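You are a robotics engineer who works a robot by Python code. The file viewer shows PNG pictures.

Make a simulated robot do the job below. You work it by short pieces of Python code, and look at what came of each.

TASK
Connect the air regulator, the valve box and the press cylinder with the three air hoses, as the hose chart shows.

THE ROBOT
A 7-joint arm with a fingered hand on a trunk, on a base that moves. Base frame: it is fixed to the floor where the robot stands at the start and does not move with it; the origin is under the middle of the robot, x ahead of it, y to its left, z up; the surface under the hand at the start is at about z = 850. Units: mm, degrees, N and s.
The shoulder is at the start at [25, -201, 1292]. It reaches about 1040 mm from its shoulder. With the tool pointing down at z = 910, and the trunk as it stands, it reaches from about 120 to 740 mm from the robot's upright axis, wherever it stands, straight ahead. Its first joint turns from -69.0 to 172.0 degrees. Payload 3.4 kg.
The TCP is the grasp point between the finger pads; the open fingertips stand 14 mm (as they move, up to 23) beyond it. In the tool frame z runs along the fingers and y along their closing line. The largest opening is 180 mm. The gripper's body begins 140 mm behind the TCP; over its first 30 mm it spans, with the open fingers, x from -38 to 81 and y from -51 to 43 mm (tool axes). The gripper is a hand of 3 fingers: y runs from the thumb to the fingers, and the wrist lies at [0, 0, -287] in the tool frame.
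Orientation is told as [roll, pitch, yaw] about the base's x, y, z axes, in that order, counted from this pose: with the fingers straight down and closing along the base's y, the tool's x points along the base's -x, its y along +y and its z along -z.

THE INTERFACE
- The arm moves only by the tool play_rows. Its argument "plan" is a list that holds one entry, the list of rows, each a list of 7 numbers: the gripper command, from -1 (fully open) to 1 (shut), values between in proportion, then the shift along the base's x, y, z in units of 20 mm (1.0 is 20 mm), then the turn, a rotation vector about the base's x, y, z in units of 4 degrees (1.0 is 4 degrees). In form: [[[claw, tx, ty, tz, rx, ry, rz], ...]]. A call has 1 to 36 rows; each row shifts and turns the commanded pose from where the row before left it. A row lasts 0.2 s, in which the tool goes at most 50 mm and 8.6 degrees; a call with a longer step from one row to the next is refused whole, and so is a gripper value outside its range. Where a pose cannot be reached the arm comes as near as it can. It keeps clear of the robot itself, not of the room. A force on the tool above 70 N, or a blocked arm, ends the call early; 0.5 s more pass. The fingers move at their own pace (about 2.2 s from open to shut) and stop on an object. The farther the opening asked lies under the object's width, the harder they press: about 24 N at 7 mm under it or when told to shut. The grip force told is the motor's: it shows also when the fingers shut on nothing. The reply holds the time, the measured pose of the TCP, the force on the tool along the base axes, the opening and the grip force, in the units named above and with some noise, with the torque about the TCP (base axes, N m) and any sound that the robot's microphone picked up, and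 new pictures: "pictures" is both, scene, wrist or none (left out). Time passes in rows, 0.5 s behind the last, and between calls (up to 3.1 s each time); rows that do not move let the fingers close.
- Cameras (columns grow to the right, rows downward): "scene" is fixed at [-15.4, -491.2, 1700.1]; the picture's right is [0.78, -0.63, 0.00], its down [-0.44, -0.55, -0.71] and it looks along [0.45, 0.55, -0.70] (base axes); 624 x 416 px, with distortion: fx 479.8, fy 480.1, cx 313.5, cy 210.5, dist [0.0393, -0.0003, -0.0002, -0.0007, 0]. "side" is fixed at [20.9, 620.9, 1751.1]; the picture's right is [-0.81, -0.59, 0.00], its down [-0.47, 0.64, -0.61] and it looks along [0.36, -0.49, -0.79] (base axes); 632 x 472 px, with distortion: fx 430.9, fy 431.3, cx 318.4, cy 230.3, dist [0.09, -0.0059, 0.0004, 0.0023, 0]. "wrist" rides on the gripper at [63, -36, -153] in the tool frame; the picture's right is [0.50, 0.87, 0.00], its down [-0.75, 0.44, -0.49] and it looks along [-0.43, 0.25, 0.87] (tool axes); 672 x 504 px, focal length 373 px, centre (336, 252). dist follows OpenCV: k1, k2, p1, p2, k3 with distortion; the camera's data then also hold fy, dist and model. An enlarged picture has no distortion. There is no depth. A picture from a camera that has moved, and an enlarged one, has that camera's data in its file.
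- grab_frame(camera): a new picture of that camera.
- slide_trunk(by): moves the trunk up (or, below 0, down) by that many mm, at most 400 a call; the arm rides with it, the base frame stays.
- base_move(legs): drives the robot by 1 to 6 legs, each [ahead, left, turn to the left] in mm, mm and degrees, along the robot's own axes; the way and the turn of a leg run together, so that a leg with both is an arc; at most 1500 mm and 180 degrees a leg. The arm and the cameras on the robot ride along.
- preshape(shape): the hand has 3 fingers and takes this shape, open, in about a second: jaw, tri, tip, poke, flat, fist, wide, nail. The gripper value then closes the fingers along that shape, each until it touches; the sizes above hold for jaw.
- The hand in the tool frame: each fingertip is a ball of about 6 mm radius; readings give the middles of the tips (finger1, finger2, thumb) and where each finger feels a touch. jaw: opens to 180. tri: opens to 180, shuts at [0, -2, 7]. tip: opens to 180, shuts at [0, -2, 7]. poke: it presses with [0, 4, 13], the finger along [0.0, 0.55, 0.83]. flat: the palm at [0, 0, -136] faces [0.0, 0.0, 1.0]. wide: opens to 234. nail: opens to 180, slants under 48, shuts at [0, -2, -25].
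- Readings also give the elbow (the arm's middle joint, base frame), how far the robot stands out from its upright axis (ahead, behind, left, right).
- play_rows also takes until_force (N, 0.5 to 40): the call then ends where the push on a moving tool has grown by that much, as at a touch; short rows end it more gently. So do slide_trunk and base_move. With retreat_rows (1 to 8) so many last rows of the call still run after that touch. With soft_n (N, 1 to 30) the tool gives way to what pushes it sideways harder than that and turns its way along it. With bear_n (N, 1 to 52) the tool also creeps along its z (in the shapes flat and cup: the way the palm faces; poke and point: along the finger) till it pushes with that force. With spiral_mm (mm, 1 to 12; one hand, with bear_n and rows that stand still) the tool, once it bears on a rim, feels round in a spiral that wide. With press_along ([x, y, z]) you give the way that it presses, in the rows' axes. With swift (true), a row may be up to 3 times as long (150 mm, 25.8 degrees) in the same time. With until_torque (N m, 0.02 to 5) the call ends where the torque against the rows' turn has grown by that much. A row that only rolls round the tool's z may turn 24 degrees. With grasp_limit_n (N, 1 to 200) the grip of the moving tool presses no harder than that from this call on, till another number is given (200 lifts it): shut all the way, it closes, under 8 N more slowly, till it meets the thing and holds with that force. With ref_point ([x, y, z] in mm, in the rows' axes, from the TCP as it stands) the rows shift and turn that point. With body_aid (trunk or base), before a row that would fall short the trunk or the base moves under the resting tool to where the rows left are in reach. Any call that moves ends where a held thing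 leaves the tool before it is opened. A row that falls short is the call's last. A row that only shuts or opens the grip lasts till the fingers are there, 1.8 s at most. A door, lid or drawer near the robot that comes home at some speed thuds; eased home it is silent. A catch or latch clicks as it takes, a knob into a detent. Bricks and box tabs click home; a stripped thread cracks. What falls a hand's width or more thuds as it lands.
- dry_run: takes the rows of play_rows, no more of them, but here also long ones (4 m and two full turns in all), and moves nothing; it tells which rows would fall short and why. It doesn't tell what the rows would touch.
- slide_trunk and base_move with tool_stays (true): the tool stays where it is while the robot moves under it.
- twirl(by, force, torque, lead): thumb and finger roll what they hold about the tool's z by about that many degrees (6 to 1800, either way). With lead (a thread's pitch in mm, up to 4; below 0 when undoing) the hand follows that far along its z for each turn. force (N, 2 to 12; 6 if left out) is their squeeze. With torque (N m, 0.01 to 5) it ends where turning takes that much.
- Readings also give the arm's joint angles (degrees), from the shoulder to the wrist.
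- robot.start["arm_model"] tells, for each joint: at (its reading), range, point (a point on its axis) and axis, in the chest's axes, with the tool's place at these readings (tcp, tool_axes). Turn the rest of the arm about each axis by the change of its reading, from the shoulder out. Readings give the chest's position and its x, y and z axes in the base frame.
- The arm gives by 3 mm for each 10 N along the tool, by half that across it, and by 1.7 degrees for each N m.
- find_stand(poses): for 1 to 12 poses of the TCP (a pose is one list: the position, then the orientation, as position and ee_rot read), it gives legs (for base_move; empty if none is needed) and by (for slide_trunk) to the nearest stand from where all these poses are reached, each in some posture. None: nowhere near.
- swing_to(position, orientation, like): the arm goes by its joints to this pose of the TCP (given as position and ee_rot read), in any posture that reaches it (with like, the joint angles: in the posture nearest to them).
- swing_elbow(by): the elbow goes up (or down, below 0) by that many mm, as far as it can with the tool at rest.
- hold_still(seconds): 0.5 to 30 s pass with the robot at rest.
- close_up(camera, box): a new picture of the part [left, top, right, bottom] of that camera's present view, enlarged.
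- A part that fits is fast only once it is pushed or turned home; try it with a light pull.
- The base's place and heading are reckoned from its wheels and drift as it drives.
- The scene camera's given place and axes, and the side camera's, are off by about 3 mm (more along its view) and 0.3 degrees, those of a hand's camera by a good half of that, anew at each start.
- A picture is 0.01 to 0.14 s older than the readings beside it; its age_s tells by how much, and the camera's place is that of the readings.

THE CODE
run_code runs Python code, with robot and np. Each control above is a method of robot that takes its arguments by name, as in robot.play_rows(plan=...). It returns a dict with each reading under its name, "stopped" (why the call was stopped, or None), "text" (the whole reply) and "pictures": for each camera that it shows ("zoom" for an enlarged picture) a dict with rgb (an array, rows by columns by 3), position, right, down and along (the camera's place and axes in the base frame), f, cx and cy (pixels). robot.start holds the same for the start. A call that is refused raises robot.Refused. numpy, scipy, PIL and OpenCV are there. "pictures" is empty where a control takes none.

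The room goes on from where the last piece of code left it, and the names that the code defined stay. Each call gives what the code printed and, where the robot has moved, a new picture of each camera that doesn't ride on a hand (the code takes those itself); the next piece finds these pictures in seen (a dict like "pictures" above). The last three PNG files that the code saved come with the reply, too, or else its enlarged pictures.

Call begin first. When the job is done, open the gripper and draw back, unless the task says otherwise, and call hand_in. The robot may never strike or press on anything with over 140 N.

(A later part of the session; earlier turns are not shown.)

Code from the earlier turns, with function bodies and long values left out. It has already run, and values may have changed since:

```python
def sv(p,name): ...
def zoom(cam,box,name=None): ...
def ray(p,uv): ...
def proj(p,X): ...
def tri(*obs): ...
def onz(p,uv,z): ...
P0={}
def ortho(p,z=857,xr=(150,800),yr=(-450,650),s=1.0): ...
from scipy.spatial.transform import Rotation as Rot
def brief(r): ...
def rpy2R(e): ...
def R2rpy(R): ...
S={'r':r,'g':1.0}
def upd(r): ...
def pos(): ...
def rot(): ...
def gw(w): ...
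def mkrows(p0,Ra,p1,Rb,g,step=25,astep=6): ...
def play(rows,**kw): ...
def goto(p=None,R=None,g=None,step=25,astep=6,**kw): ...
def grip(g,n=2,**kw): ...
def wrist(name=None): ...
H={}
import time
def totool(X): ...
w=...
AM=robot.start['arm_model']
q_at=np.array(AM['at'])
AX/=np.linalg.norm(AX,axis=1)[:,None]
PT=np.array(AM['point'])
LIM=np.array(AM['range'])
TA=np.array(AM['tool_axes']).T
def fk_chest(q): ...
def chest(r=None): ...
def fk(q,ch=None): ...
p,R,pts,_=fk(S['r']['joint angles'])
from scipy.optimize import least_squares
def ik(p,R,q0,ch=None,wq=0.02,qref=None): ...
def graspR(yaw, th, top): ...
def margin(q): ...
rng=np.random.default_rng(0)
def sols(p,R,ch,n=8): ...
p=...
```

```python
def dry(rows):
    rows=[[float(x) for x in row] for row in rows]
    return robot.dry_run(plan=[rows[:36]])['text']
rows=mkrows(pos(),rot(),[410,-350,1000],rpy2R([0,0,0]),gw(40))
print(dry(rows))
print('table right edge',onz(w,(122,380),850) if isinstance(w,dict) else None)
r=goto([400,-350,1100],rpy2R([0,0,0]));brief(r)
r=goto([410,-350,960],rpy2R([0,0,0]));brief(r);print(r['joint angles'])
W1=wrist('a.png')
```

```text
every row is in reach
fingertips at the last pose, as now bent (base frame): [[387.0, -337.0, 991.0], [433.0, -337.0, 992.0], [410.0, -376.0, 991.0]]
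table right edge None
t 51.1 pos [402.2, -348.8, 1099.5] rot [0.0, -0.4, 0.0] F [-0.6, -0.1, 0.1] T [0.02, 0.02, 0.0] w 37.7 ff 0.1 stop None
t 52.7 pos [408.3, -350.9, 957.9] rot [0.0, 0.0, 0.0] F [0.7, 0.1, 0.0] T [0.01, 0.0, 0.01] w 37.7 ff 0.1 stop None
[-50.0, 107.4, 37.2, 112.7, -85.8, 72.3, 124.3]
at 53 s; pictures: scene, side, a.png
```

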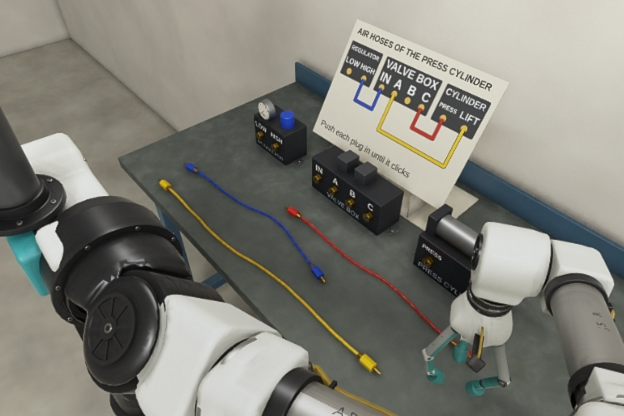

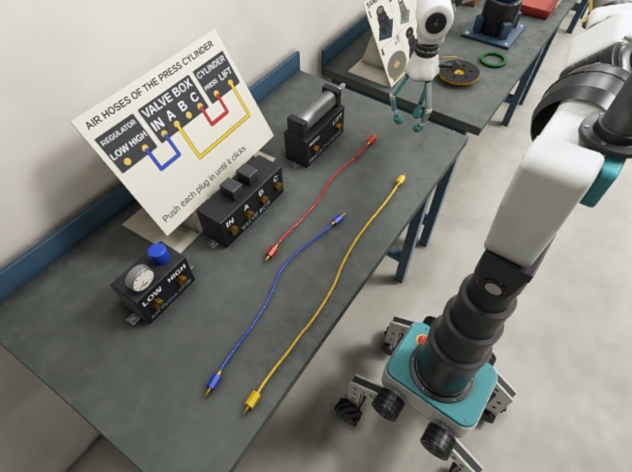

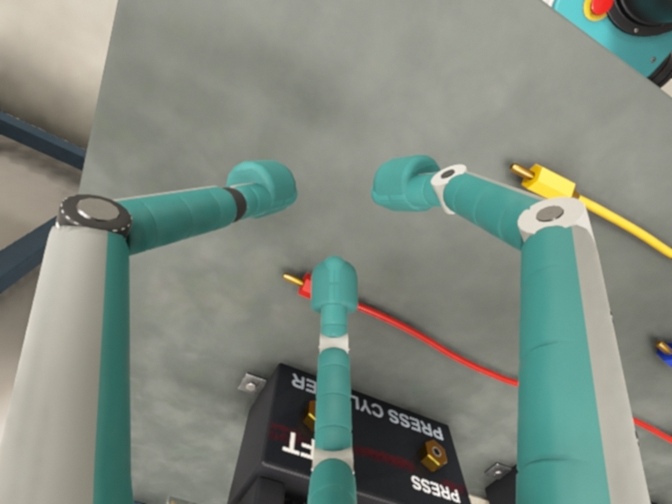

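```python
r=grip(gw(22));
r=goto([410,-360,885],rpy2R([0,0,0]));brief(r)
r=play([[S['g'],0,0,-0.05,0,0,0]]*30,until_force=3);print(r['text'])
zoom('scene',[410,330,530,416],'a.png');zoom('side',[385,110,455,170],'b.png');wrist('c.png');
```

```text
t 55.1 pos [408.9, -358.9, 884.2] rot [-0.1, 0.3, 0.0] F [0.2, 0.1, -0.9] T [0.02, 0.01, -0.04] w 22.8 ff 0.1 stop None
STOPPED stopped in row 26: the force on the tool changed by as much as was asked; the commanded pose now lies on the row's line, as far along as the tool got
time: 60.8
position: [410.7, -358.5, 864.1]
ee_rot: [-0.1, 0.2, 0.0]
wrist_force: [-0.8, -0.1, 0.5]
wrist_torque: [0.02, -0.05, 0.02]
width: 23.3
finger_force: 0.1
shape: jaw
fingertips: [[15.7, 8.6, 6.9], [-14.9, 9.9, 7.7], [0.7, -17.9, 7.0]]
touch: [[15.6, 9.5, 14.1], [-15.1, 8.0, 14.1], -]
joint angles: [-54.1, 117.5, 22.1, 107.9, -84.6, 51.8, 124.1]
elbow: [192.8, -538.1, 1374.6]
joints allow a turn about the tool's z of: [50.0, -290.0]
trunk travel left (down, up): [-396.0, 146.0]
robot x, y, heading: [-3.0, 0.1, 0.2]
stands out: [509.0, 256.0, 239.0, 628.0]
chest position: [7.5, -7.2, 1290.7]
chest axes: [[0.9998, 0.0001, -0.0182], [0.0, 1.0, 0.0053], [0.0182, -0.0053, 0.9998]]
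stopped in row 26: the force on the tool changed by as much as was asked; the commanded pose now lies on the row's line, as far along as the tool got
at 61 s; pictures: scene, side, a.png, b.png, c.png
```

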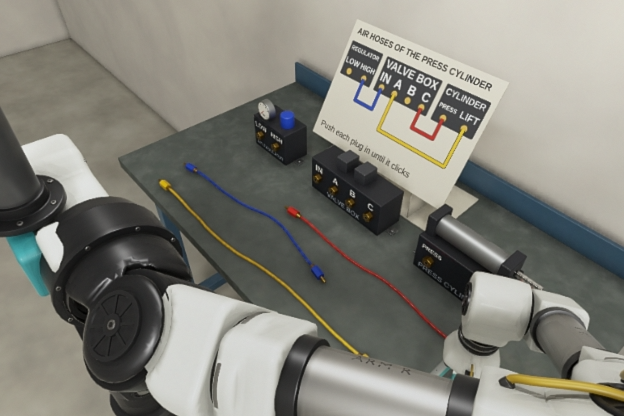

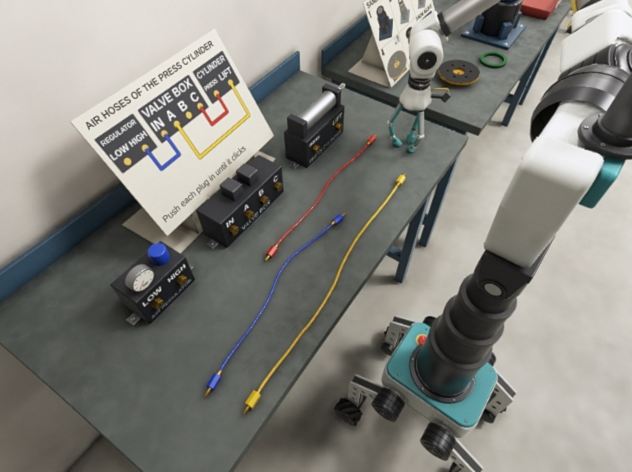

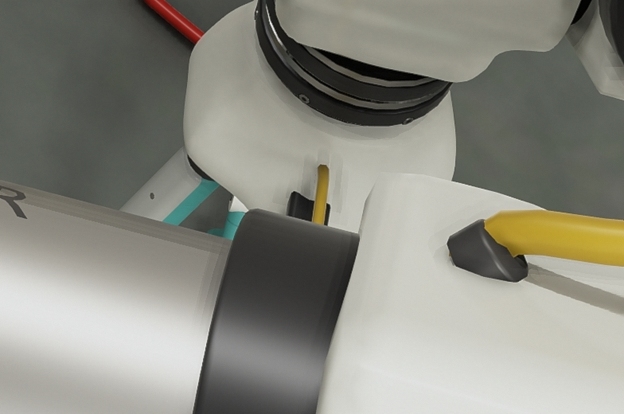

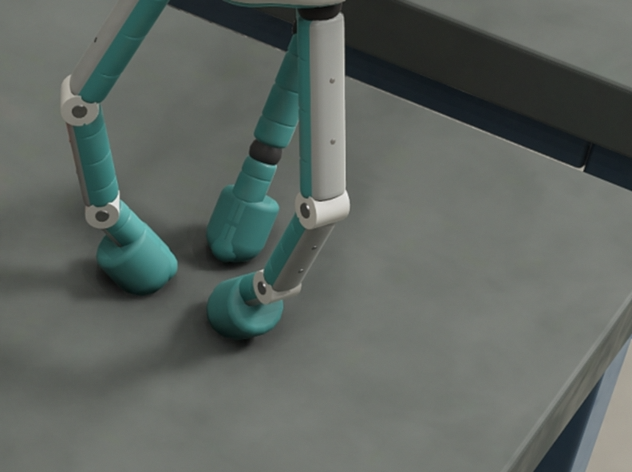

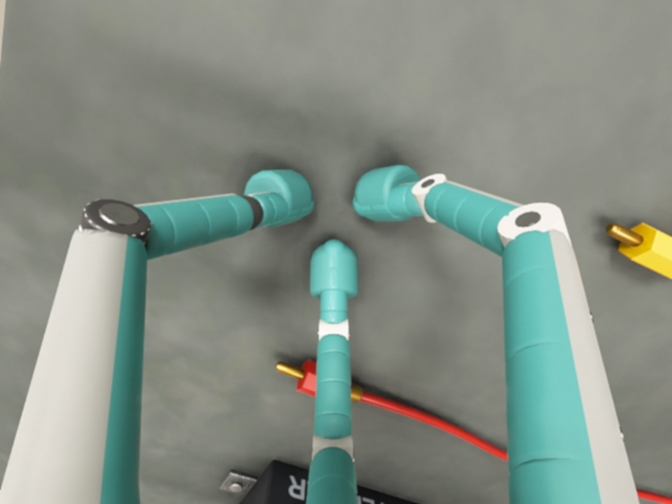

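```python
r=goto([410,-360,1000],rpy2R([0,0,0]));brief(r)
def jac(q,ch):
    p,R,pts,axs=fk(q,ch)
    return p,R,np.vstack([np.cross(axs,p-pts).T*np.pi/180,axs.T*5]),pts
MID=LIM.mean(1);HALF=(LIM[:,1]-LIM[:,0])/2
def ik2(p,R,q,ch,it=40,k=6.):
    q=np.array(q,float)
    for i in range(it):
        pp,RR,J,pts=jac(q,ch);e=np.r_[p-pp,5*Rot.from_matrix(R@RR.T).as_rotvec(degrees=True)]
        Jp=J.T@np.linalg.inv(J@J.T+0.05*np.eye(6));dq=Jp@e
        gr=-(np.exp(-(LIM[:,1]-q)/20)-np.exp(-(q-LIM[:,0])/20))
        dq+=(np.eye(7)-Jp@J)@gr*k*(i<it-3)
        dq*=min(1,20/np.abs(dq).max());q=np.clip(q+dq,LIM[:,0],LIM[:,1])
    pp,RR,_,pts=jac(q,ch)
    return q,np.linalg.norm(np.r_[p-pp,5*Rot.from_matrix(R@RR.T).as_rotvec(degrees=True)]),pts
def CH(bx,by,dz=0): return (np.array([bx+10,by-5,1291.+dz]),chest()[1])
import itertools
t0=time.time()
def plan(pk,yaw,port,top,bx,by,dz,th=50,q0=None):
    ch=CH(bx,by,dz);q=np.array([20,70,-40,100,-100,70,{'th':0,'f1':-100,'f2':110}[top]],float) if q0 is None else q0
    pin=np.array(port)-[30,0,0];m=999;qs=[]
    for i,s in enumerate([1,0.75,0.5,0.25,0]):
        q,e,pts=ik2(np.array(pk)*(1-s)+pin*s,graspR(yaw*(1-s)+2*s,th,top),q,ch,it=25 if i==0 else 10)
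        m=min(m,margin(q)-e*3);qs.append(q)
        if m<0:break
    return m,qs
res=[]
for top in ['th','f1','f2']:
  for bx,by,dz in itertools.product([-200,-100,0],[0,150,300,450],[-100,0,120]):
    m,qs=plan([476,200,865],97,[573,43,900],top,bx,by,dz);res.append((m,top,bx,by,dz,qs))
res.sort(key=lambda a:-a[0])
for a in res[:8]:print(np.round(a[0]),a[1:5],a[5][0].round(0),a[5][-1].round(0))
print(time.time()-t0)
```

```text
t 62.6 pos [411.3, -359.1, 1000.8] rot [0.1, 0.1, 0.1] F [-0.1, -0.4, 0.1] T [0.0, 0.0, -0.01] w 23.3 ff 0.0 stop None
26.0 ('th', -100, 450, 0) [  19.   69.  -29.   99. -132.   37.   27.] [  48.   46.  -51.   48.  -66.   89. -109.]
25.0 ('f2', -100, 450, 0) [  13.   66.  -20.   99. -131.   39.  142.] [ 46.  45. -47.  48. -69.  90.  11.]
24.0 ('th', -200, 300, -100) [  49.   50.  -42.   97. -140.   62.   34.] [ 65.  29. -57.  39. -69.  88. -96.]
22.0 ('th', -100, 300, -100) [  39.   60.  -37.  116. -142.   66.   43.] [ 53.  44. -54.  71. -68.  80. -84.]
22.0 ('th', -100, 450, -100) [  26.   76.  -27.  104. -123.   45.   26.] [ 51.  50. -46.  58. -67.  93. -98.]
21.0 ('f2', -200, 300, -100) [  43.   46.  -33.   97. -143.   65.  148.] [ 63.  28. -51.  39. -74.  90.  24.]
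21.0 ('f2', -100, 450, -100) [  21.   74.  -21.  104. -123.   47.  144.] [ 50.  49. -44.  58. -69.  94.  22.]
19.0 ('th', -100, 450, 120) [  13.   58.  -28.   86. -137.   27.   20.] [  48.   33.  -57.   21.  -65.   87. -128.]
6.4159934520721436
at 63 s; pictures: scene, side
```

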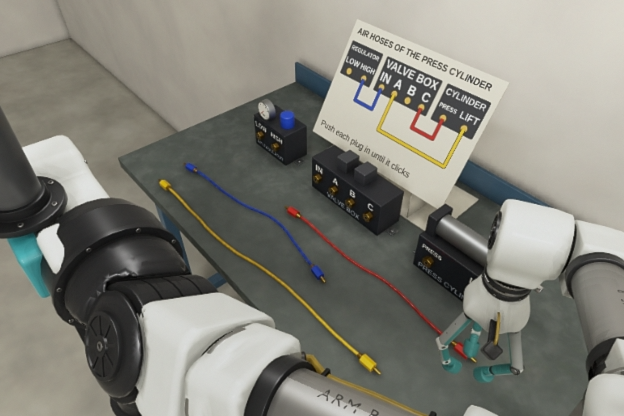

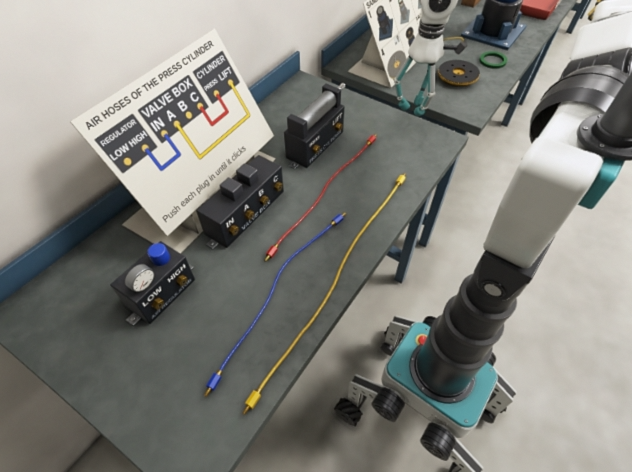

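```python
r=goto([430,-330,1060],rpy2R([0,0,0]))
r=upd(robot.base_move(legs=[[-100,0,0],[0,400,0]]));print(r['text'])
```

```text
time: 67.2
position: [324.1, 71.4, 1059.4]
ee_rot: [0.1, 0.1, -0.8]
wrist_force: [-0.6, 0.0, 0.7]
wrist_torque: [0.0, 0.01, 0.02]
width: 23.3
finger_force: 0.1
shape: jaw
fingertips: [[15.7, 8.6, 6.9], [-14.9, 9.9, 7.7], [0.7, -17.9, 7.0]]
joint angles: [-30.6, 117.4, 26.1, 110.6, -70.9, 74.6, 121.4]
elbow: [41.6, -126.0, 1434.0]
trunk travel left (down, up): [-394.0, 148.0]
robot x, y, heading: [-98.2, 409.8, -0.5]
stands out: [515.0, 277.0, 266.0, 629.0]
chest position: [-92.6, 402.2, 1287.3]
chest axes: [[0.9997, -0.0126, -0.0188], [0.0127, 0.9999, 0.0057], [0.0187, -0.0059, 0.9998]]
at 67 s; pictures: scene, side
```

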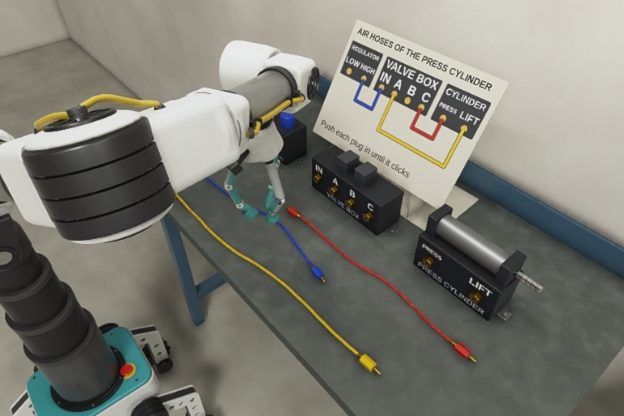

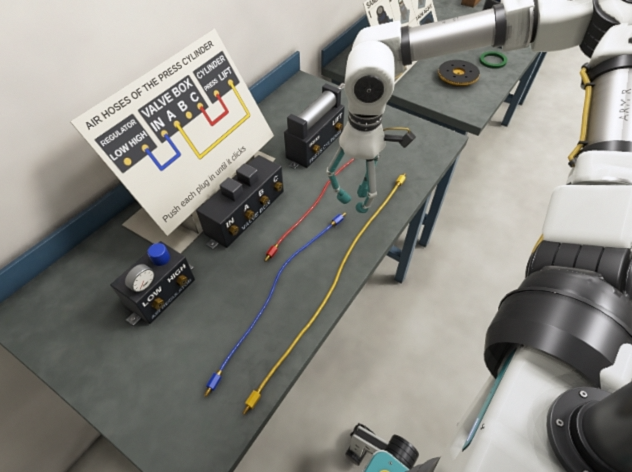

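```python
def safe_goto(p=None,R=None,g=None,step=25,astep=6,**kw):
    p=pos() if p is None else np.array(p,float); R=rot() if R is None else R; g=S['g'] if g is None else g
    rows=mkrows(pos(),rot(),p,R,g,step,astep)
    t=dry(rows)
    if not t.startswith('every row'):
        print('NOT MOVED:',t); raise RuntimeError('out of reach')
    return play(rows,**kw)
def q(): return np.array(S['r']['joint angles'])
r=safe_goto([380,50,1060],graspR(2,0,'th'));brief(r);print(q())
r=safe_goto([460,43,980],graspR(2,50,'th'));brief(r);print(q(),r['elbow'])
Wa=wrist('a.png')
```

```text
t 70.9 pos [380.5, 53.5, 1058.2] rot [-0.3, 0.1, 92.2] F [0.7, 0.3, 1.1] T [-0.03, -0.01, -0.01] w 23.3 ff 0.1 stop None
[-41.5 119.2  35.8  99.4 -70.8  76.7  23.2]
t 73.3 pos [460.5, 40.4, 983.3] rot [-50.0, -0.1, 92.1] F [0.2, 0.5, 0.6] T [0.01, 0.0, 0.01] w 23.3 ff 0.0 stop None
[ -46.4   97.1   32.4  122.6 -138.4   39.2   61.1] [-16.6, -167.1, 1310.3]
at 73 s; pictures: scene, side, a.png
```

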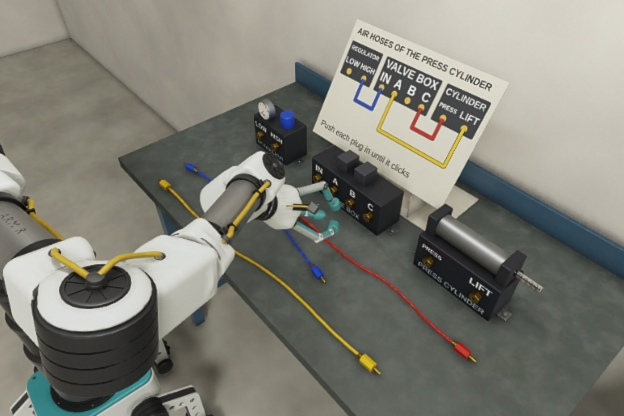

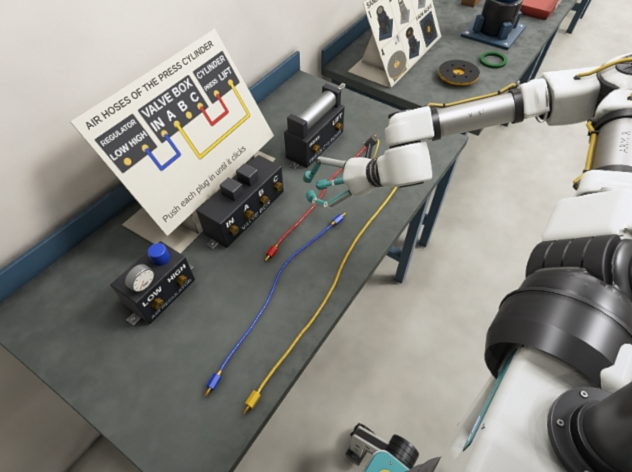

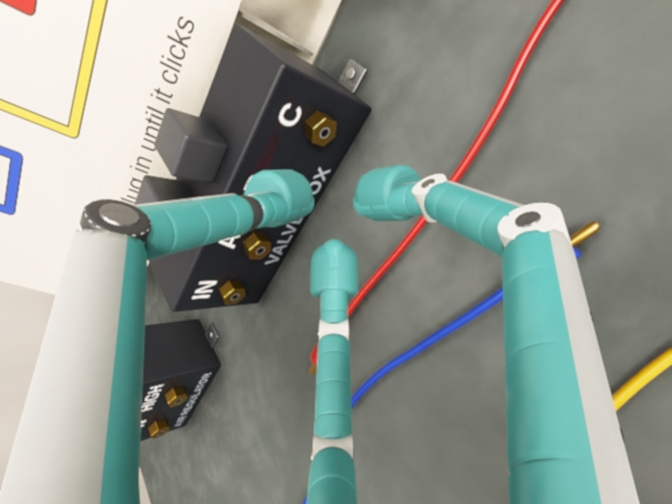

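```python
SZ={'wrist':(672,504),'scene':(624,416),'side':(632,472)}
def zat(cam,X,mag=6,name=None,full=None):
    p=full or (wrist() if cam=='wrist' else robot.start['pictures'][cam])
    u,v=proj(p,X);W,Hh=SZ[cam];a,b=W/mag/2,Hh/mag/2
    u=np.clip(u,a,W-a);v=np.clip(v,b,Hh-b)
    return zoom(cam,[int(round(u-a)),int(round(v-b)),int(round(u+a)),int(round(v+b))],name)
V={}
V['C1']=zat('wrist',P0['C']-[0,0,2],name='a.png');print(proj(V['C1'],P0['C']-[0,0,2]))
r=safe_goto([500,90,925],graspR(2,50,'th'));brief(r)
V['C2']=zat('wrist',P0['C']-[0,0,2],name='b.png');print(proj(V['C2'],P0['C']-[0,0,2]))
r=safe_goto([500,0,925],graspR(2,50,'th'));brief(r)
V['C3']=zat('wrist',P0['C']-[0,0,2],name='c.png');print(proj(V['C3'],P0['C']-[0,0,2]))
```

```text
[334.58 249.17]
t 74.7 pos [499.1, 91.3, 925.2] rot [-50.0, -0.1, 92.0] F [1.0, -0.4, -0.3] T [0.02, -0.01, 0.03] w 23.3 ff 0.1 stop None
[337.89 253.73]
t 76.1 pos [500.2, 1.3, 924.1] rot [-49.9, -0.2, 92.0] F [0.7, -0.4, 0.6] T [-0.01, 0.02, -0.01] w 23.3 ff 0.1 stop None
[334.62 249.39]
at 76 s; pictures: scene, side, a.png, b.png, c.png
```

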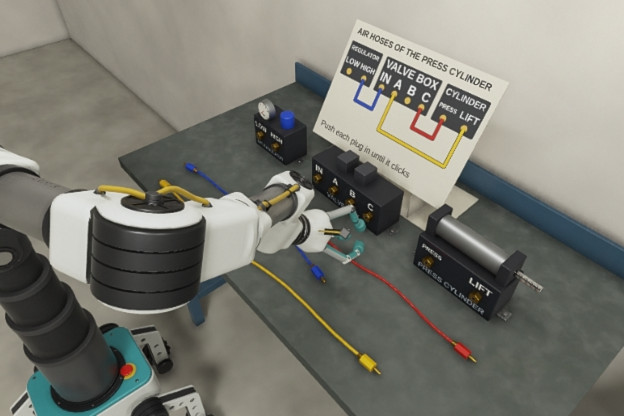

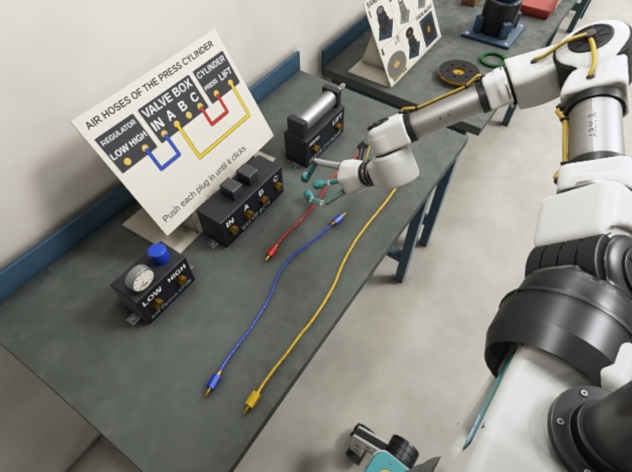

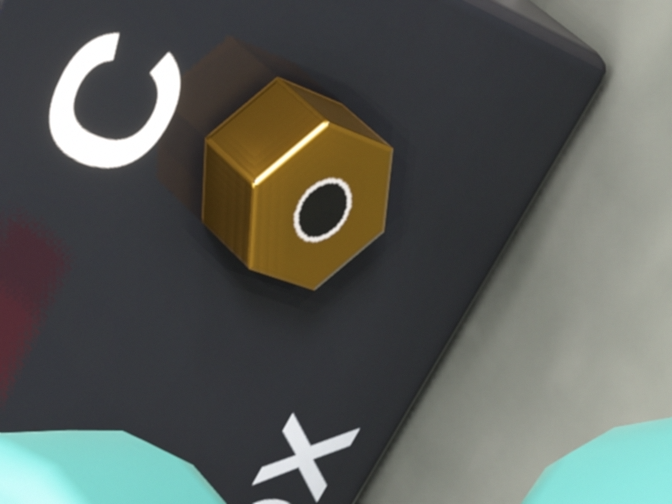

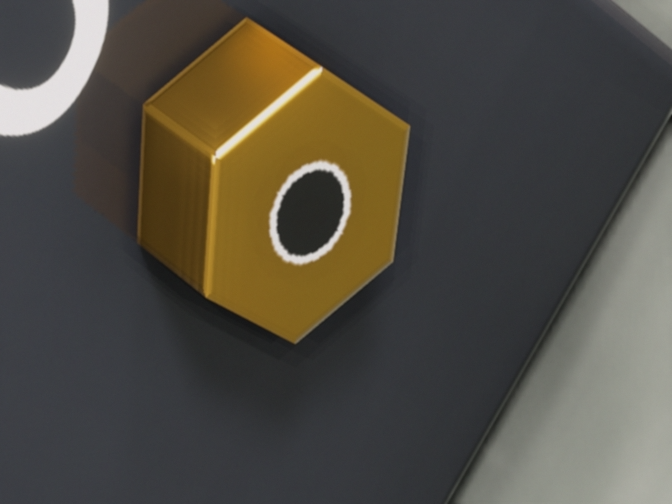

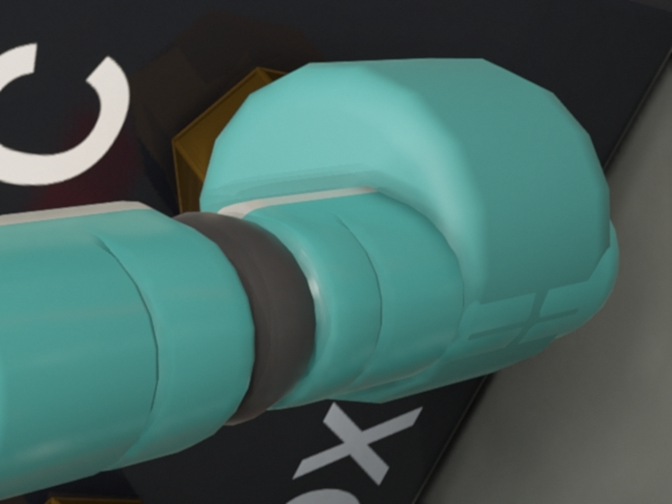

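```python
r=safe_goto([500,-50,925],graspR(2,50,'th'));brief(r)
V['C3']=zat('wrist',P0['C']-[0,0,2],name='c.png');print(proj(V['C3'],P0['C']-[0,0,2]))
print(tri((V['C1'],(323,210)),(V['C2'],(310.5,213))))
```

```text
t 77.1 pos [499.6, -51.3, 923.6] rot [-50.0, -0.1, 92.1] F [-1.0, 0.1, -0.4] T [-0.03, -0.01, -0.04] w 23.3 ff 0.0 stop None
[333.8  253.69]
(array([583.91,  41.95, 894.88]), array([0.37, 0.37]))
at 77 s; pictures: scene, side, c.png
```

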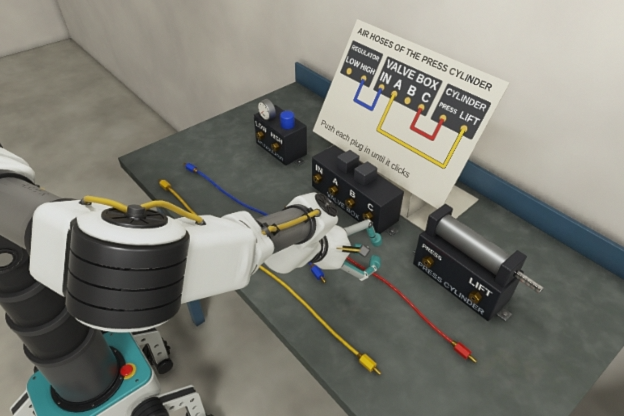

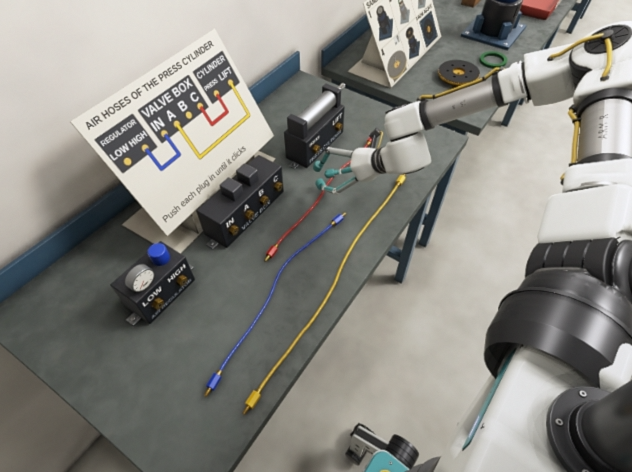

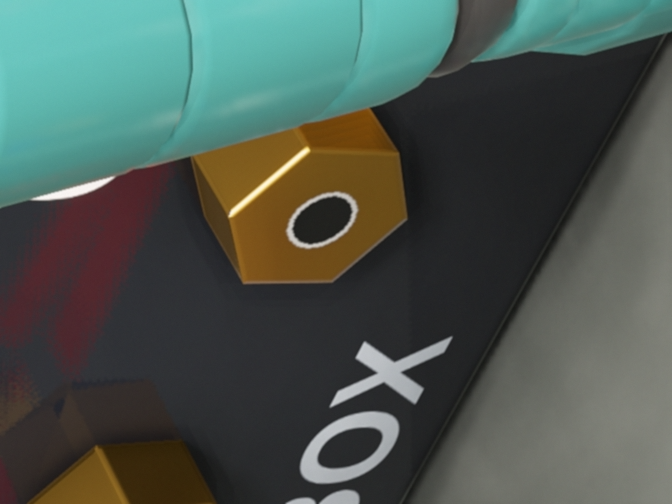

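```python
PC,e=tri((V['C1'],(323,210)),(V['C2'],(310.5,213)),(V['C3'],(322.5,220)));print(PC,e)
def onplane(p,uv,X0,n):
    o,d=ray(p,uv);return o+d*((np.array(X0)-o)@n)/(d@n)
nrm=np.array([np.cos(np.radians(1.9)),np.sin(np.radians(1.9)),0])
hexv=[onplane(V['C2'],uv,PC,nrm)-PC for uv in [(215,158),(321,70),(410,126),(393,262),(296,344),(207,295)]];print(np.array(hexv))
print([onplane(V['C2'],uv,PC,nrm)-PC for uv in [(326,169),(295,256),(330,161),(291,264)]])
r=safe_goto([480,20,960],graspR(2,50,'th'))
r=safe_goto([470,170,960],graspR(97,50,'th'),g=gw(45));brief(r);print(q(),r['elbow'])
V['r1']=wrist('a.png')
```

```text
[577.79  40.89 900.31] [0.87 0.72 0.53]
[[ -0.02   0.71  12.93]
 [  0.32  -9.63   6.86]
 [  0.33  -9.86  -5.24]
 [ -0.02   0.62 -11.34]
 [ -0.37  11.07  -5.34]
 [ -0.36  10.87   6.91]]
[array([ 0.11, -3.17,  1.25]), array([-0.15,  4.39, -0.22]), array([ 0.13, -3.9 ,  1.26]), array([-0.17,  5.15, -0.23])]
t 82.2 pos [465.1, 169.4, 959.2] rot [-50.1, 0.5, -173.1] F [-0.2, 0.3, 0.1] T [-0.01, -0.02, 0.04] w 45.9 ff 0.0 stop None
[ -64.3  146.8   16.7   70.5 -163.5  -68.1   54.9] [227.9, 1.1, 1397.9]
at 82 s; pictures: scene, side, a.png
```

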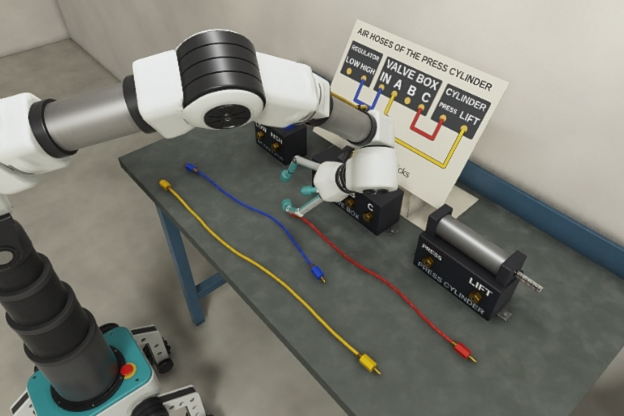

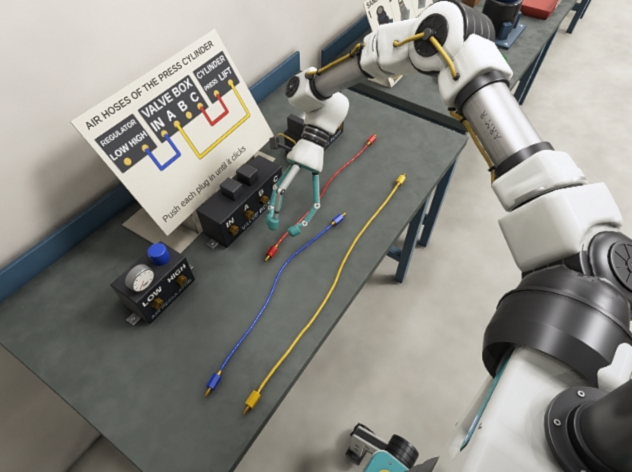

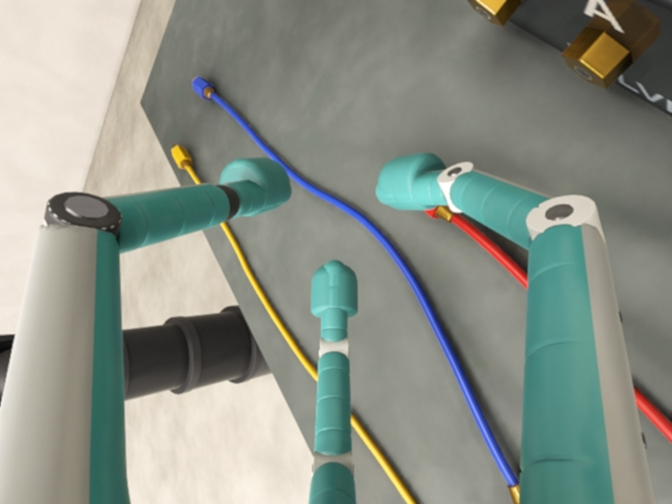

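```python
ps,pd=robot.start['pictures']['scene'],robot.start['pictures']['side']
for a,b in [((359,20),(71,122)),((508,81),(216,29)),((313,130),(167,236)),((441,207),(273,134))]: print(tri((ps,a),(pd,b)))
print('table corners',onz(ps,(119,158),850),onz(pd,(467,136),850),onz(pd,(232,471),850))
def armpts(qq,ch=None):
    p,R,pts,_=fk(qq,ch);out=[]
    for a,b,rad in [(pts[2],pts[3],75),(pts[3],pts[4],75),(pts[4],pts[5],65),(pts[5],p-R[:,2]*160,55)]:
        for s in np.linspace(0,1,6): out.append((a+(b-a)*s,rad))
    out.append((p+R@[70,-40,-160],25))
    for az in [30,150,-90]:
        c,s=np.cos(np.radians(az)),np.sin(np.radians(az))
        out.append((p+R@[62*c,62*s,-70],9))
    return out
BOX=[((240,-560,0),(1000,720,850)),((570,360,850),(660,505,1005)),((580,10,850),(680,255,985)),((588,-340,850),(680,-95,1005)),((660,-60,850),(900,330,1100)),((700,-60,1100),(900,330,1260))]
def clear(qq,ch=None):
    m=1e9
    for X,rad in armpts(qq,ch):
        for lo,hi in BOX: m=min(m,np.linalg.norm(np.maximum(0,np.maximum(np.array(lo)-X,X-np.array(hi))))-rad)
    return m
def jpath(qa,qb):
    L=[qa+(qb-qa)*s for s in np.linspace(0,1,21)]
    return min(clear(x) for x in L), np.array([fk(x)[0] for x in L[::4]]).round(0)
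qg,e,pts=ik2(np.array([380,150,1100]),graspR(60,40,'th'),[40,55,-50,80,-80,70,-70],chest());print(qg,e,pts[3],clear(qg))
print(dry(mkrows(pos(),rot(),[380,150,1100],graspR(60,40,'th'),S['g'])))
```

```text
(array([ 809.62,  352.21, 1198.93]), array([0.49, 0.49]))
(array([ 828.7 ,  -60.41, 1205.3 ]), array([1.7, 1.7]))
(array([657.96, 345.02, 944.74]), array([0.18, 0.18]))
(array([688.66, -71.13, 950.31]), array([1.12, 1.12]))
table corners [231.65 685.36 850.  ] [ 275.68 -503.19  850.  ] [230.99 599.87 850.  ]
[ 39.97  85.23 -35.81 110.69 -66.41  63.04 -42.6 ] 1.2170218953788097e-08 [ -26.25 -171.7  1265.94] 230.5901382484858
every row is in reach
fingertips at the last pose, as now bent (base frame): [[399.0, 131.0, 1085.0], [356.0, 156.0, 1085.0], [394.0, 173.0, 1113.0]]
at 82 s; pictures: scene, side
```

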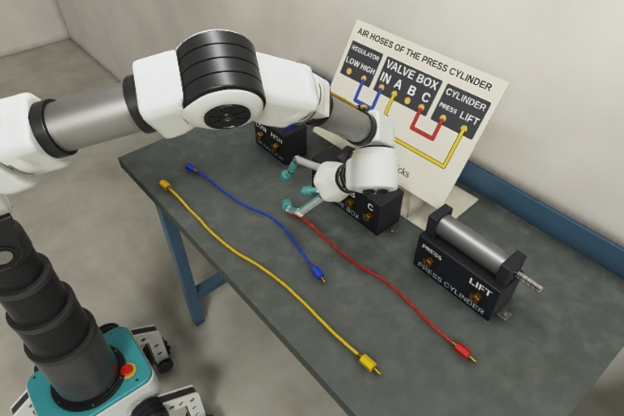

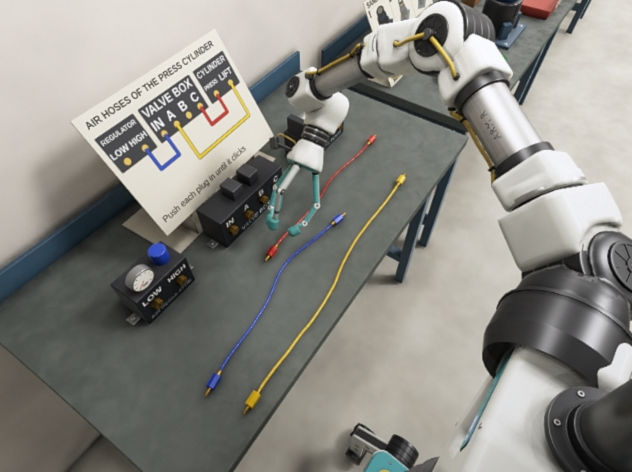

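```python
BOX[4]=((655,-75,850),(900,355,1030));BOX[5]=((700,-75,1030),(900,355,1120));BOX.append(((755,-75,1120),(900,355,1210)))
r=safe_goto([380,150,1100],graspR(60,40,'th'));brief(r);print(q(),r['elbow'])
print(jpath(q(),qg))
```

```text
t 84.9 pos [377.5, 149.1, 1100.2] rot [-40.2, 0.0, 150.1] F [-0.2, 0.2, 0.4] T [0.0, -0.05, 0.0] w 45.9 ff 0.0 stop None
[ -14.9  147.6   -7.3  118.3 -160.   -33.2   83.2] [42.3, -2.9, 1590.2]
(np.float64(223.85177814657123), array([[ 376.,  155., 1104.],
       [ 468.,   77., 1176.],
       [ 492.,  -18., 1194.],
       [ 474.,  -48., 1148.],
       [ 438.,   22., 1095.],
       [ 378.,  150., 1101.]]))
at 85 s; pictures: scene, side
```

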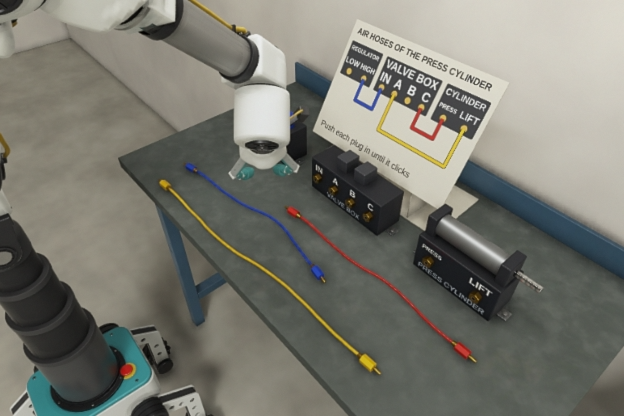

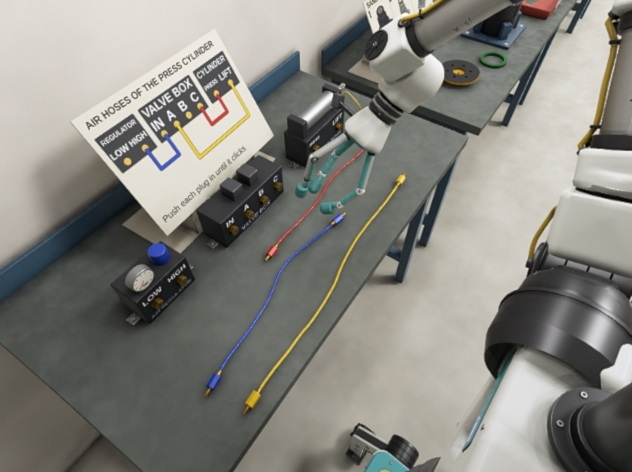

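```python
def swing(p,R,like):
    try:
        r=upd(robot.swing_to(position=[float(x) for x in p],orientation=[float(x) for x in R2rpy(R)],like=[float(x) for x in like]))
        brief(r);print(q(),r['elbow']);return r
    except robot.Refused as ex: print('REFUSED',ex)
swing([380,150,1100],graspR(60,40,'th'),qg);
```

```text
t 88.6 pos [380.2, 151.2, 1099.4] rot [-40.2, 0.1, 149.9] F [0.2, 0.6, 0.5] T [0.0, 0.04, 0.02] w 45.8 ff 0.0 stop None
[ 39.2  83.6 -33.1 111.5 -68.8  64.5 -39.8] [-22.7, -174.1, 1257.1]
at 89 s; pictures: scene, side
```

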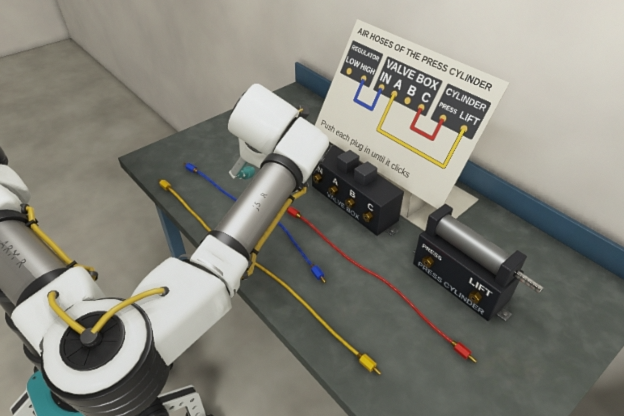

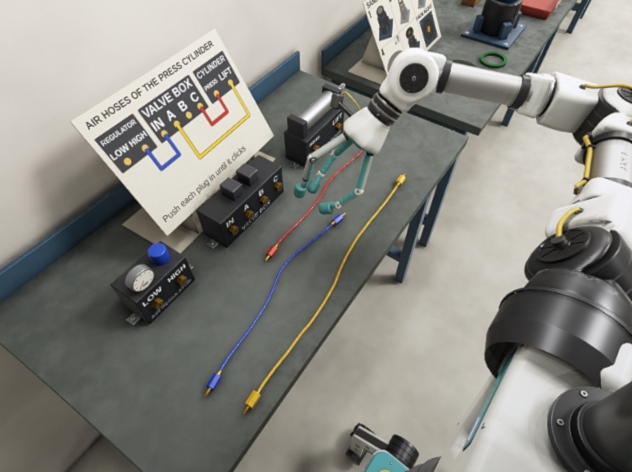

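```python
Rg=graspR(97,50,'th')
r=safe_goto([470,160,960],Rg);print(q(),r['elbow'],clear(q()))
r=safe_goto([483,150,905],Rg,g=gw(60));brief(r);print(q(),r['elbow'],clear(q()))
mid=(P0['rL_tip']+P0['rL_end'])/2+[4,-2,-2]
V['r1']=zat('wrist',mid,mag=3,name='a.png');wrist('b.png');
```

```text
[ 49.9  49.1 -43.6  60.  -68.9  94.2 -96.6] [137.2, -69.0, 1127.6] 40.699034624856075
t 91.8 pos [484.8, 152.2, 904.8] rot [-49.6, -0.2, -173.2] F [-0.2, -0.7, 0.1] T [-0.03, -0.01, -0.02] w 60.4 ff 0.0 stop None
[  49.6   45.1  -45.6   50.9  -71.    92.6 -103.4] [150.7, -50.8, 1114.8] 25.568983069170258
at 92 s; pictures: scene, side, a.png, b.png
```

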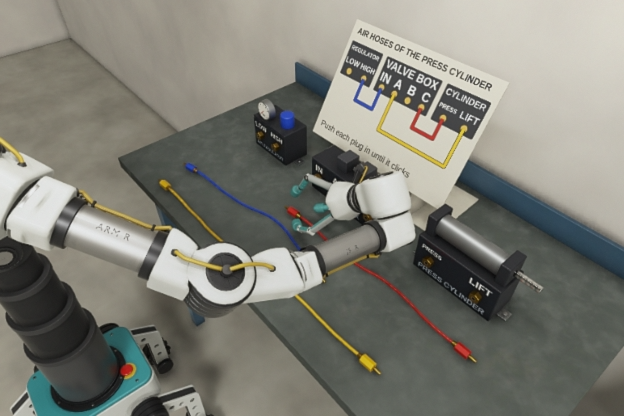

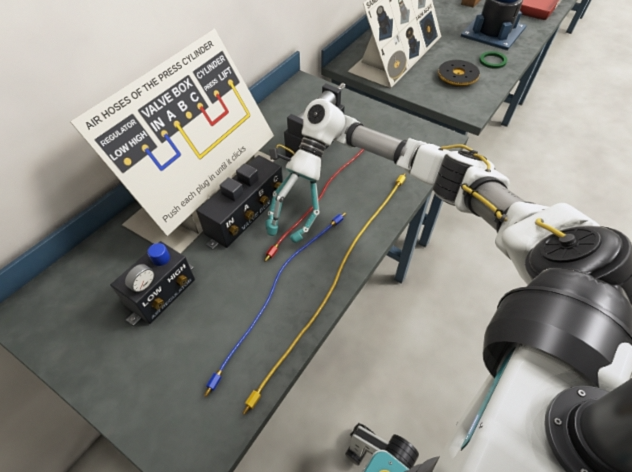

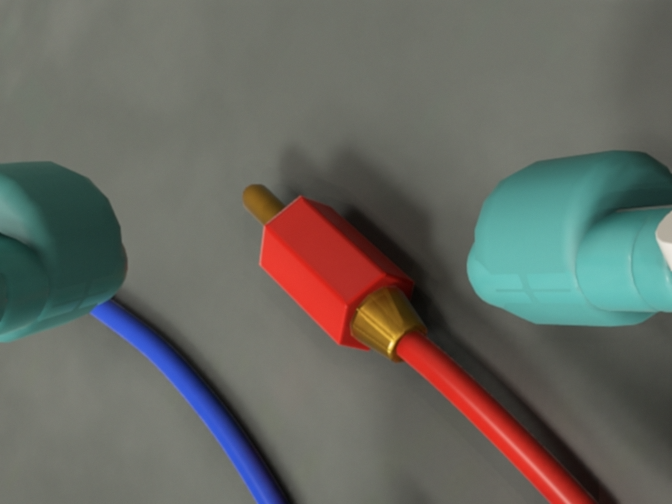

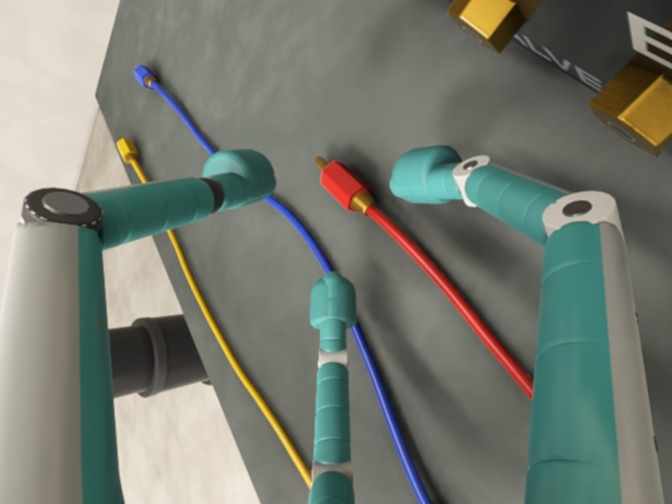

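```python
def frame(yaw,pitch=0):
    a=np.array([np.cos(np.radians(yaw))*np.cos(np.radians(pitch)),np.sin(np.radians(yaw))*np.cos(np.radians(pitch)),np.sin(np.radians(pitch))])
    l=np.array([-np.sin(np.radians(yaw)),np.cos(np.radians(yaw)),0]);return a,l,np.cross(a,l)
def ppt(c,yaw,pitch,s,ang=0,rad=0):
    a,l,u=frame(yaw,pitch);return np.array(c)+s*a+rad*(np.cos(np.radians(ang))*l+np.sin(np.radians(ang))*u)
pts_=[(1,60,(260,263)),(1,120,(265,225)),(1,180,(301,196)),(1,240,(327,207)),(-1,60,(340,345)),(-1,120,(349,306)),(-1,180,(388,275)),(-1,240,(413,281)),(-1,0,(368,349))]
def f(x):
    c=[x[0],x[1],850+x[4]*0.866]
    return np.concatenate([proj(V['r1'],ppt(c,x[2],0,s*x[5]/2,an+x[3],x[4]))-uv for s,an,uv in pts_])
s=least_squares(f,[480,196,97,0,10,28]);print(s.x,s.fun.round(1))
c=np.array([s.x[0],s.x[1],850+s.x[4]*.866]);a=frame(s.x[2])[0]
for uv in [(255,196),(406,342)]:
    X=onz(V['r1'],uv,c[2]);print((X-c)@a,(X-c)@frame(s.x[2])[1])
print((P0['rL_tip']+P0['rL_end'])/2)
```

```text
[476.56 195.46  97.99 -26.93   9.34  28.7 ] [-0.3 -0.1 -0.4 -0.  -0.9  0.2  1.6 -0.1  0.7 -1.6 -0.6 -0.6 -1.8 -0.6  0.8  2.2  1.   0.8]
29.530883466183376 -0.2736332742459866
-23.65538260473438 0.2813983834622915
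[476.12 199.14 861.82]
at 92 s; pictures: none, as the robot has not moved
```

```python
def settle(p,R,n=2,tol=0.5,**kw):
    for i in range(n):
        d=np.array(p)-pos();rv=Rot.from_matrix(R@rot().T).as_rotvec(degrees=True)
        if np.linalg.norm(d)<tol and np.linalg.norm(rv)<0.3:break
        r=play(mkrows(pos(),rot(),p,R,S['g'],step=8)+[[S['g'],0,0,0,0,0,0]],**kw)
    return S['r']
AZ={'f1':30,'f2':150,'th':-90}
def pairmid(top,r=16.7):
    az=np.radians(AZ[top]);return np.array([-r/2*np.cos(az),-r/2*np.sin(az),7])
def tcp_for(c,yaw,th,top,s=-4):
    R=graspR(yaw,th,top);return np.array(c)+s*frame(yaw)[0]-R@pairmid(top),R
pg,Rg=tcp_for([476.6,195.5,859],98,50,'th');print(pg)
r=safe_goto(pg+[0,0,22],Rg,g=gw(36),step=12);r=settle(pg+[0,0,22],Rg);brief(r)
r=play([[S['g'],0,0,-0.1,0,0,0]]*11,until_force=2);print(r['text'])
zat('wrist',[476.6,195.5,859],mag=3,name='a.png');zat('side',[476.6,195.5,865],mag=6,name='b.png');zat('scene',[476.6,195.5,865],mag=6,name='c.png');
```

```text
[477.16 191.54 869.9 ]
t 94.4 pos [476.3, 191.2, 892.4] rot [-50.1, 0.0, -171.8] F [-0.1, -0.3, 0.0] T [0.0, -0.03, 0.01] w 36.1 ff 0.1 stop None
time: 97.2
position: [475.0, 191.3, 871.3]
ee_rot: [-50.1, 0.0, -171.8]
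wrist_force: [0.5, -0.2, 0.6]
wrist_torque: [-0.05, 0.01, 0.04]
width: 36.1
finger_force: 0.0
shape: jaw
fingertips: [[21.3, 11.2, 6.4], [-21.0, 11.9, 6.9], [0.2, -23.3, 7.4]]
touch: [[19.3, 15.0, 13.8], [-18.8, 15.2, 14.2], -]
joint angles: [46.4, 42.8, -46.2, 53.1, -71.5, 88.9, -103.7]
elbow: [149.5, -37.6, 1094.6]
joints allow a turn about the tool's z of: [280.0, -60.0]
trunk travel left (down, up): [-394.0, 148.0]
robot x, y, heading: [-98.2, 409.6, -0.5]
stands out: [679.0, 277.0, 266.0, 544.0]
chest position: [-89.9, 404.7, 1288.3]
chest axes: [[0.9997, -0.0127, -0.0197], [0.0128, 0.9999, 0.0052], [0.0197, -0.0054, 0.9998]]
at 97 s; pictures: scene, side, a.png, b.png, c.png
```

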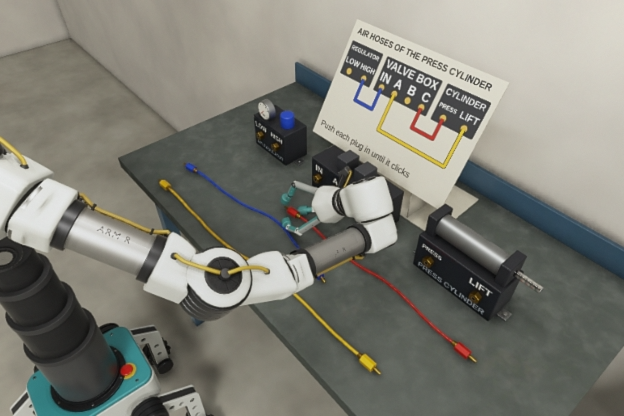

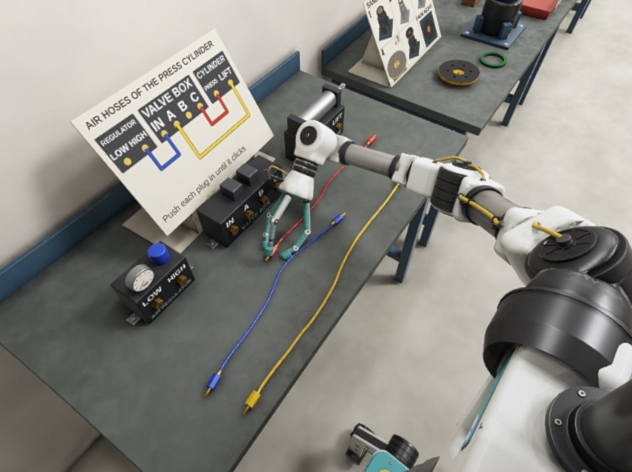

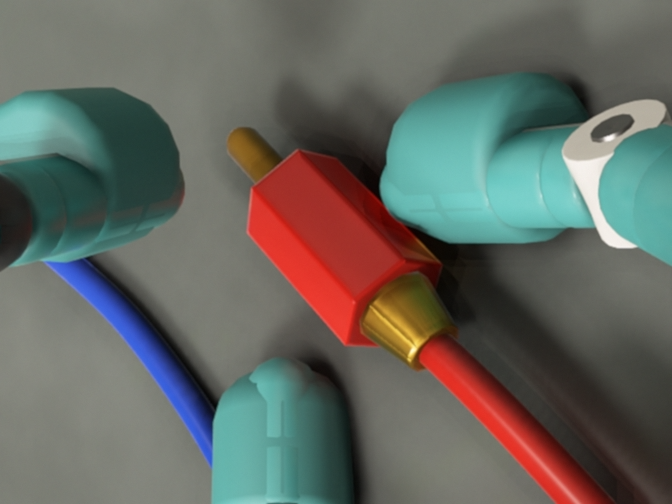

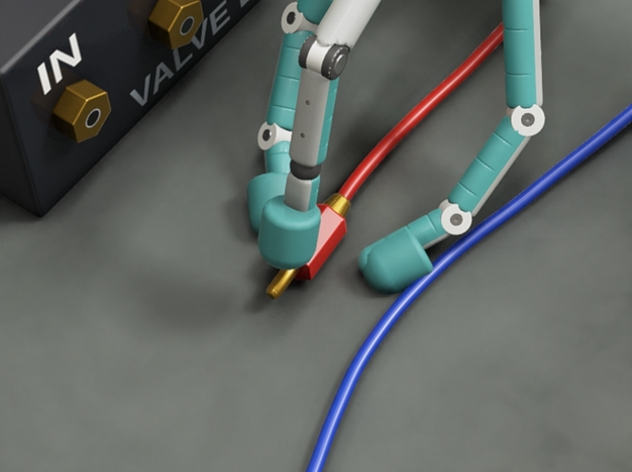

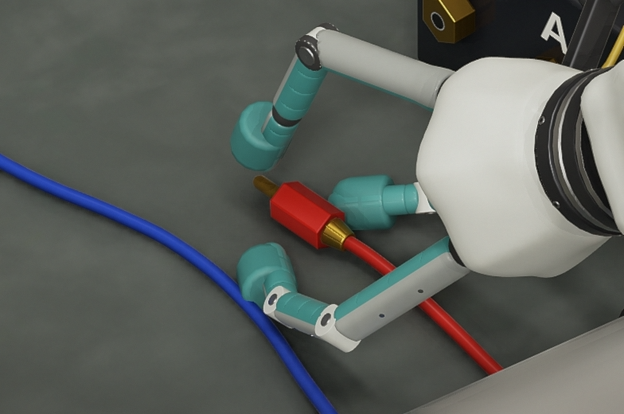

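```python
def show(r):
    brief(r);print('  tips',r['fingertips'],'touch',r.get('touch'), 'meanF',r.get('mean force'), r.get('sound'))
r=play([[S['g'],0.13,0,0.03,0,0,0],[S['g'],0,0,0,0,0,0]]);show(r)
for w_ in [26,21,15]:
    r=grip(gw(w_),n=3);show(r)
zat('wrist',[476.6,195.5,859],mag=3,name='a.png');zat('side',[476.6,195.5,865],mag=6,name='b.png');zat('scene',[476.6,195.5,865],mag=6,name='c.png');
```

```text
t 97.8 pos [478.7, 190.4, 871.1] rot [-50.1, 0.0, -171.8] F [0.2, 0.2, 0.7] T [0.01, 0.03, 0.01] w 36.1 ff 0.1 stop None
  tips [[21.3, 11.2, 6.4], [-21.0, 11.9, 6.9], [0.2, -23.3, 7.4]] touch None meanF None None
t 98.7 pos [476.9, 192.1, 870.7] rot [-50.1, 0.0, -171.8] F [-0.6, 0.2, 0.1] T [0.0, 0.02, 0.03] w 25.7 ff 0.0 stop None
  tips [[17.0, 9.4, 7.7], [-17.5, 9.0, 7.1], [-0.2, -18.4, 6.7]] touch None meanF [0.21, 0.01, 0.0] None
t 100.3 pos [477.0, 192.1, 870.7] rot [-50.1, 0.0, -171.8] F [-0.3, 0.0, -0.6] T [0.02, 0.01, 0.0] w 21.0 ff 0.0 stop None
  tips [[14.6, 9.9, 7.7], [-14.3, 9.0, 7.3], [-0.5, -17.3, 7.8]] touch [[8.8, 9.0, 6.8], [-9.2, 9.4, 7.1], None] meanF [0.11, 0.1, 0.08] None
t 101.9 pos [477.0, 192.1, 870.7] rot [-50.1, 0.0, -171.8] F [0.4, -0.3, -1.0] T [0.02, 0.01, 0.02] w 18.0 ff 12.7 stop None
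  tips [[13.1, 5.6, 5.3], [-13.7, 5.8, 6.5], [-0.5, -8.7, 4.8]] touch [[8.4, 6.2, 6.0], [-8.9, 6.4, 6.1], [-0.2, -5.1, 7.5]] meanF [-0.02, 0.21, 0.05] None
at 102 s; pictures: scene, side, a.png, b.png, c.png
```

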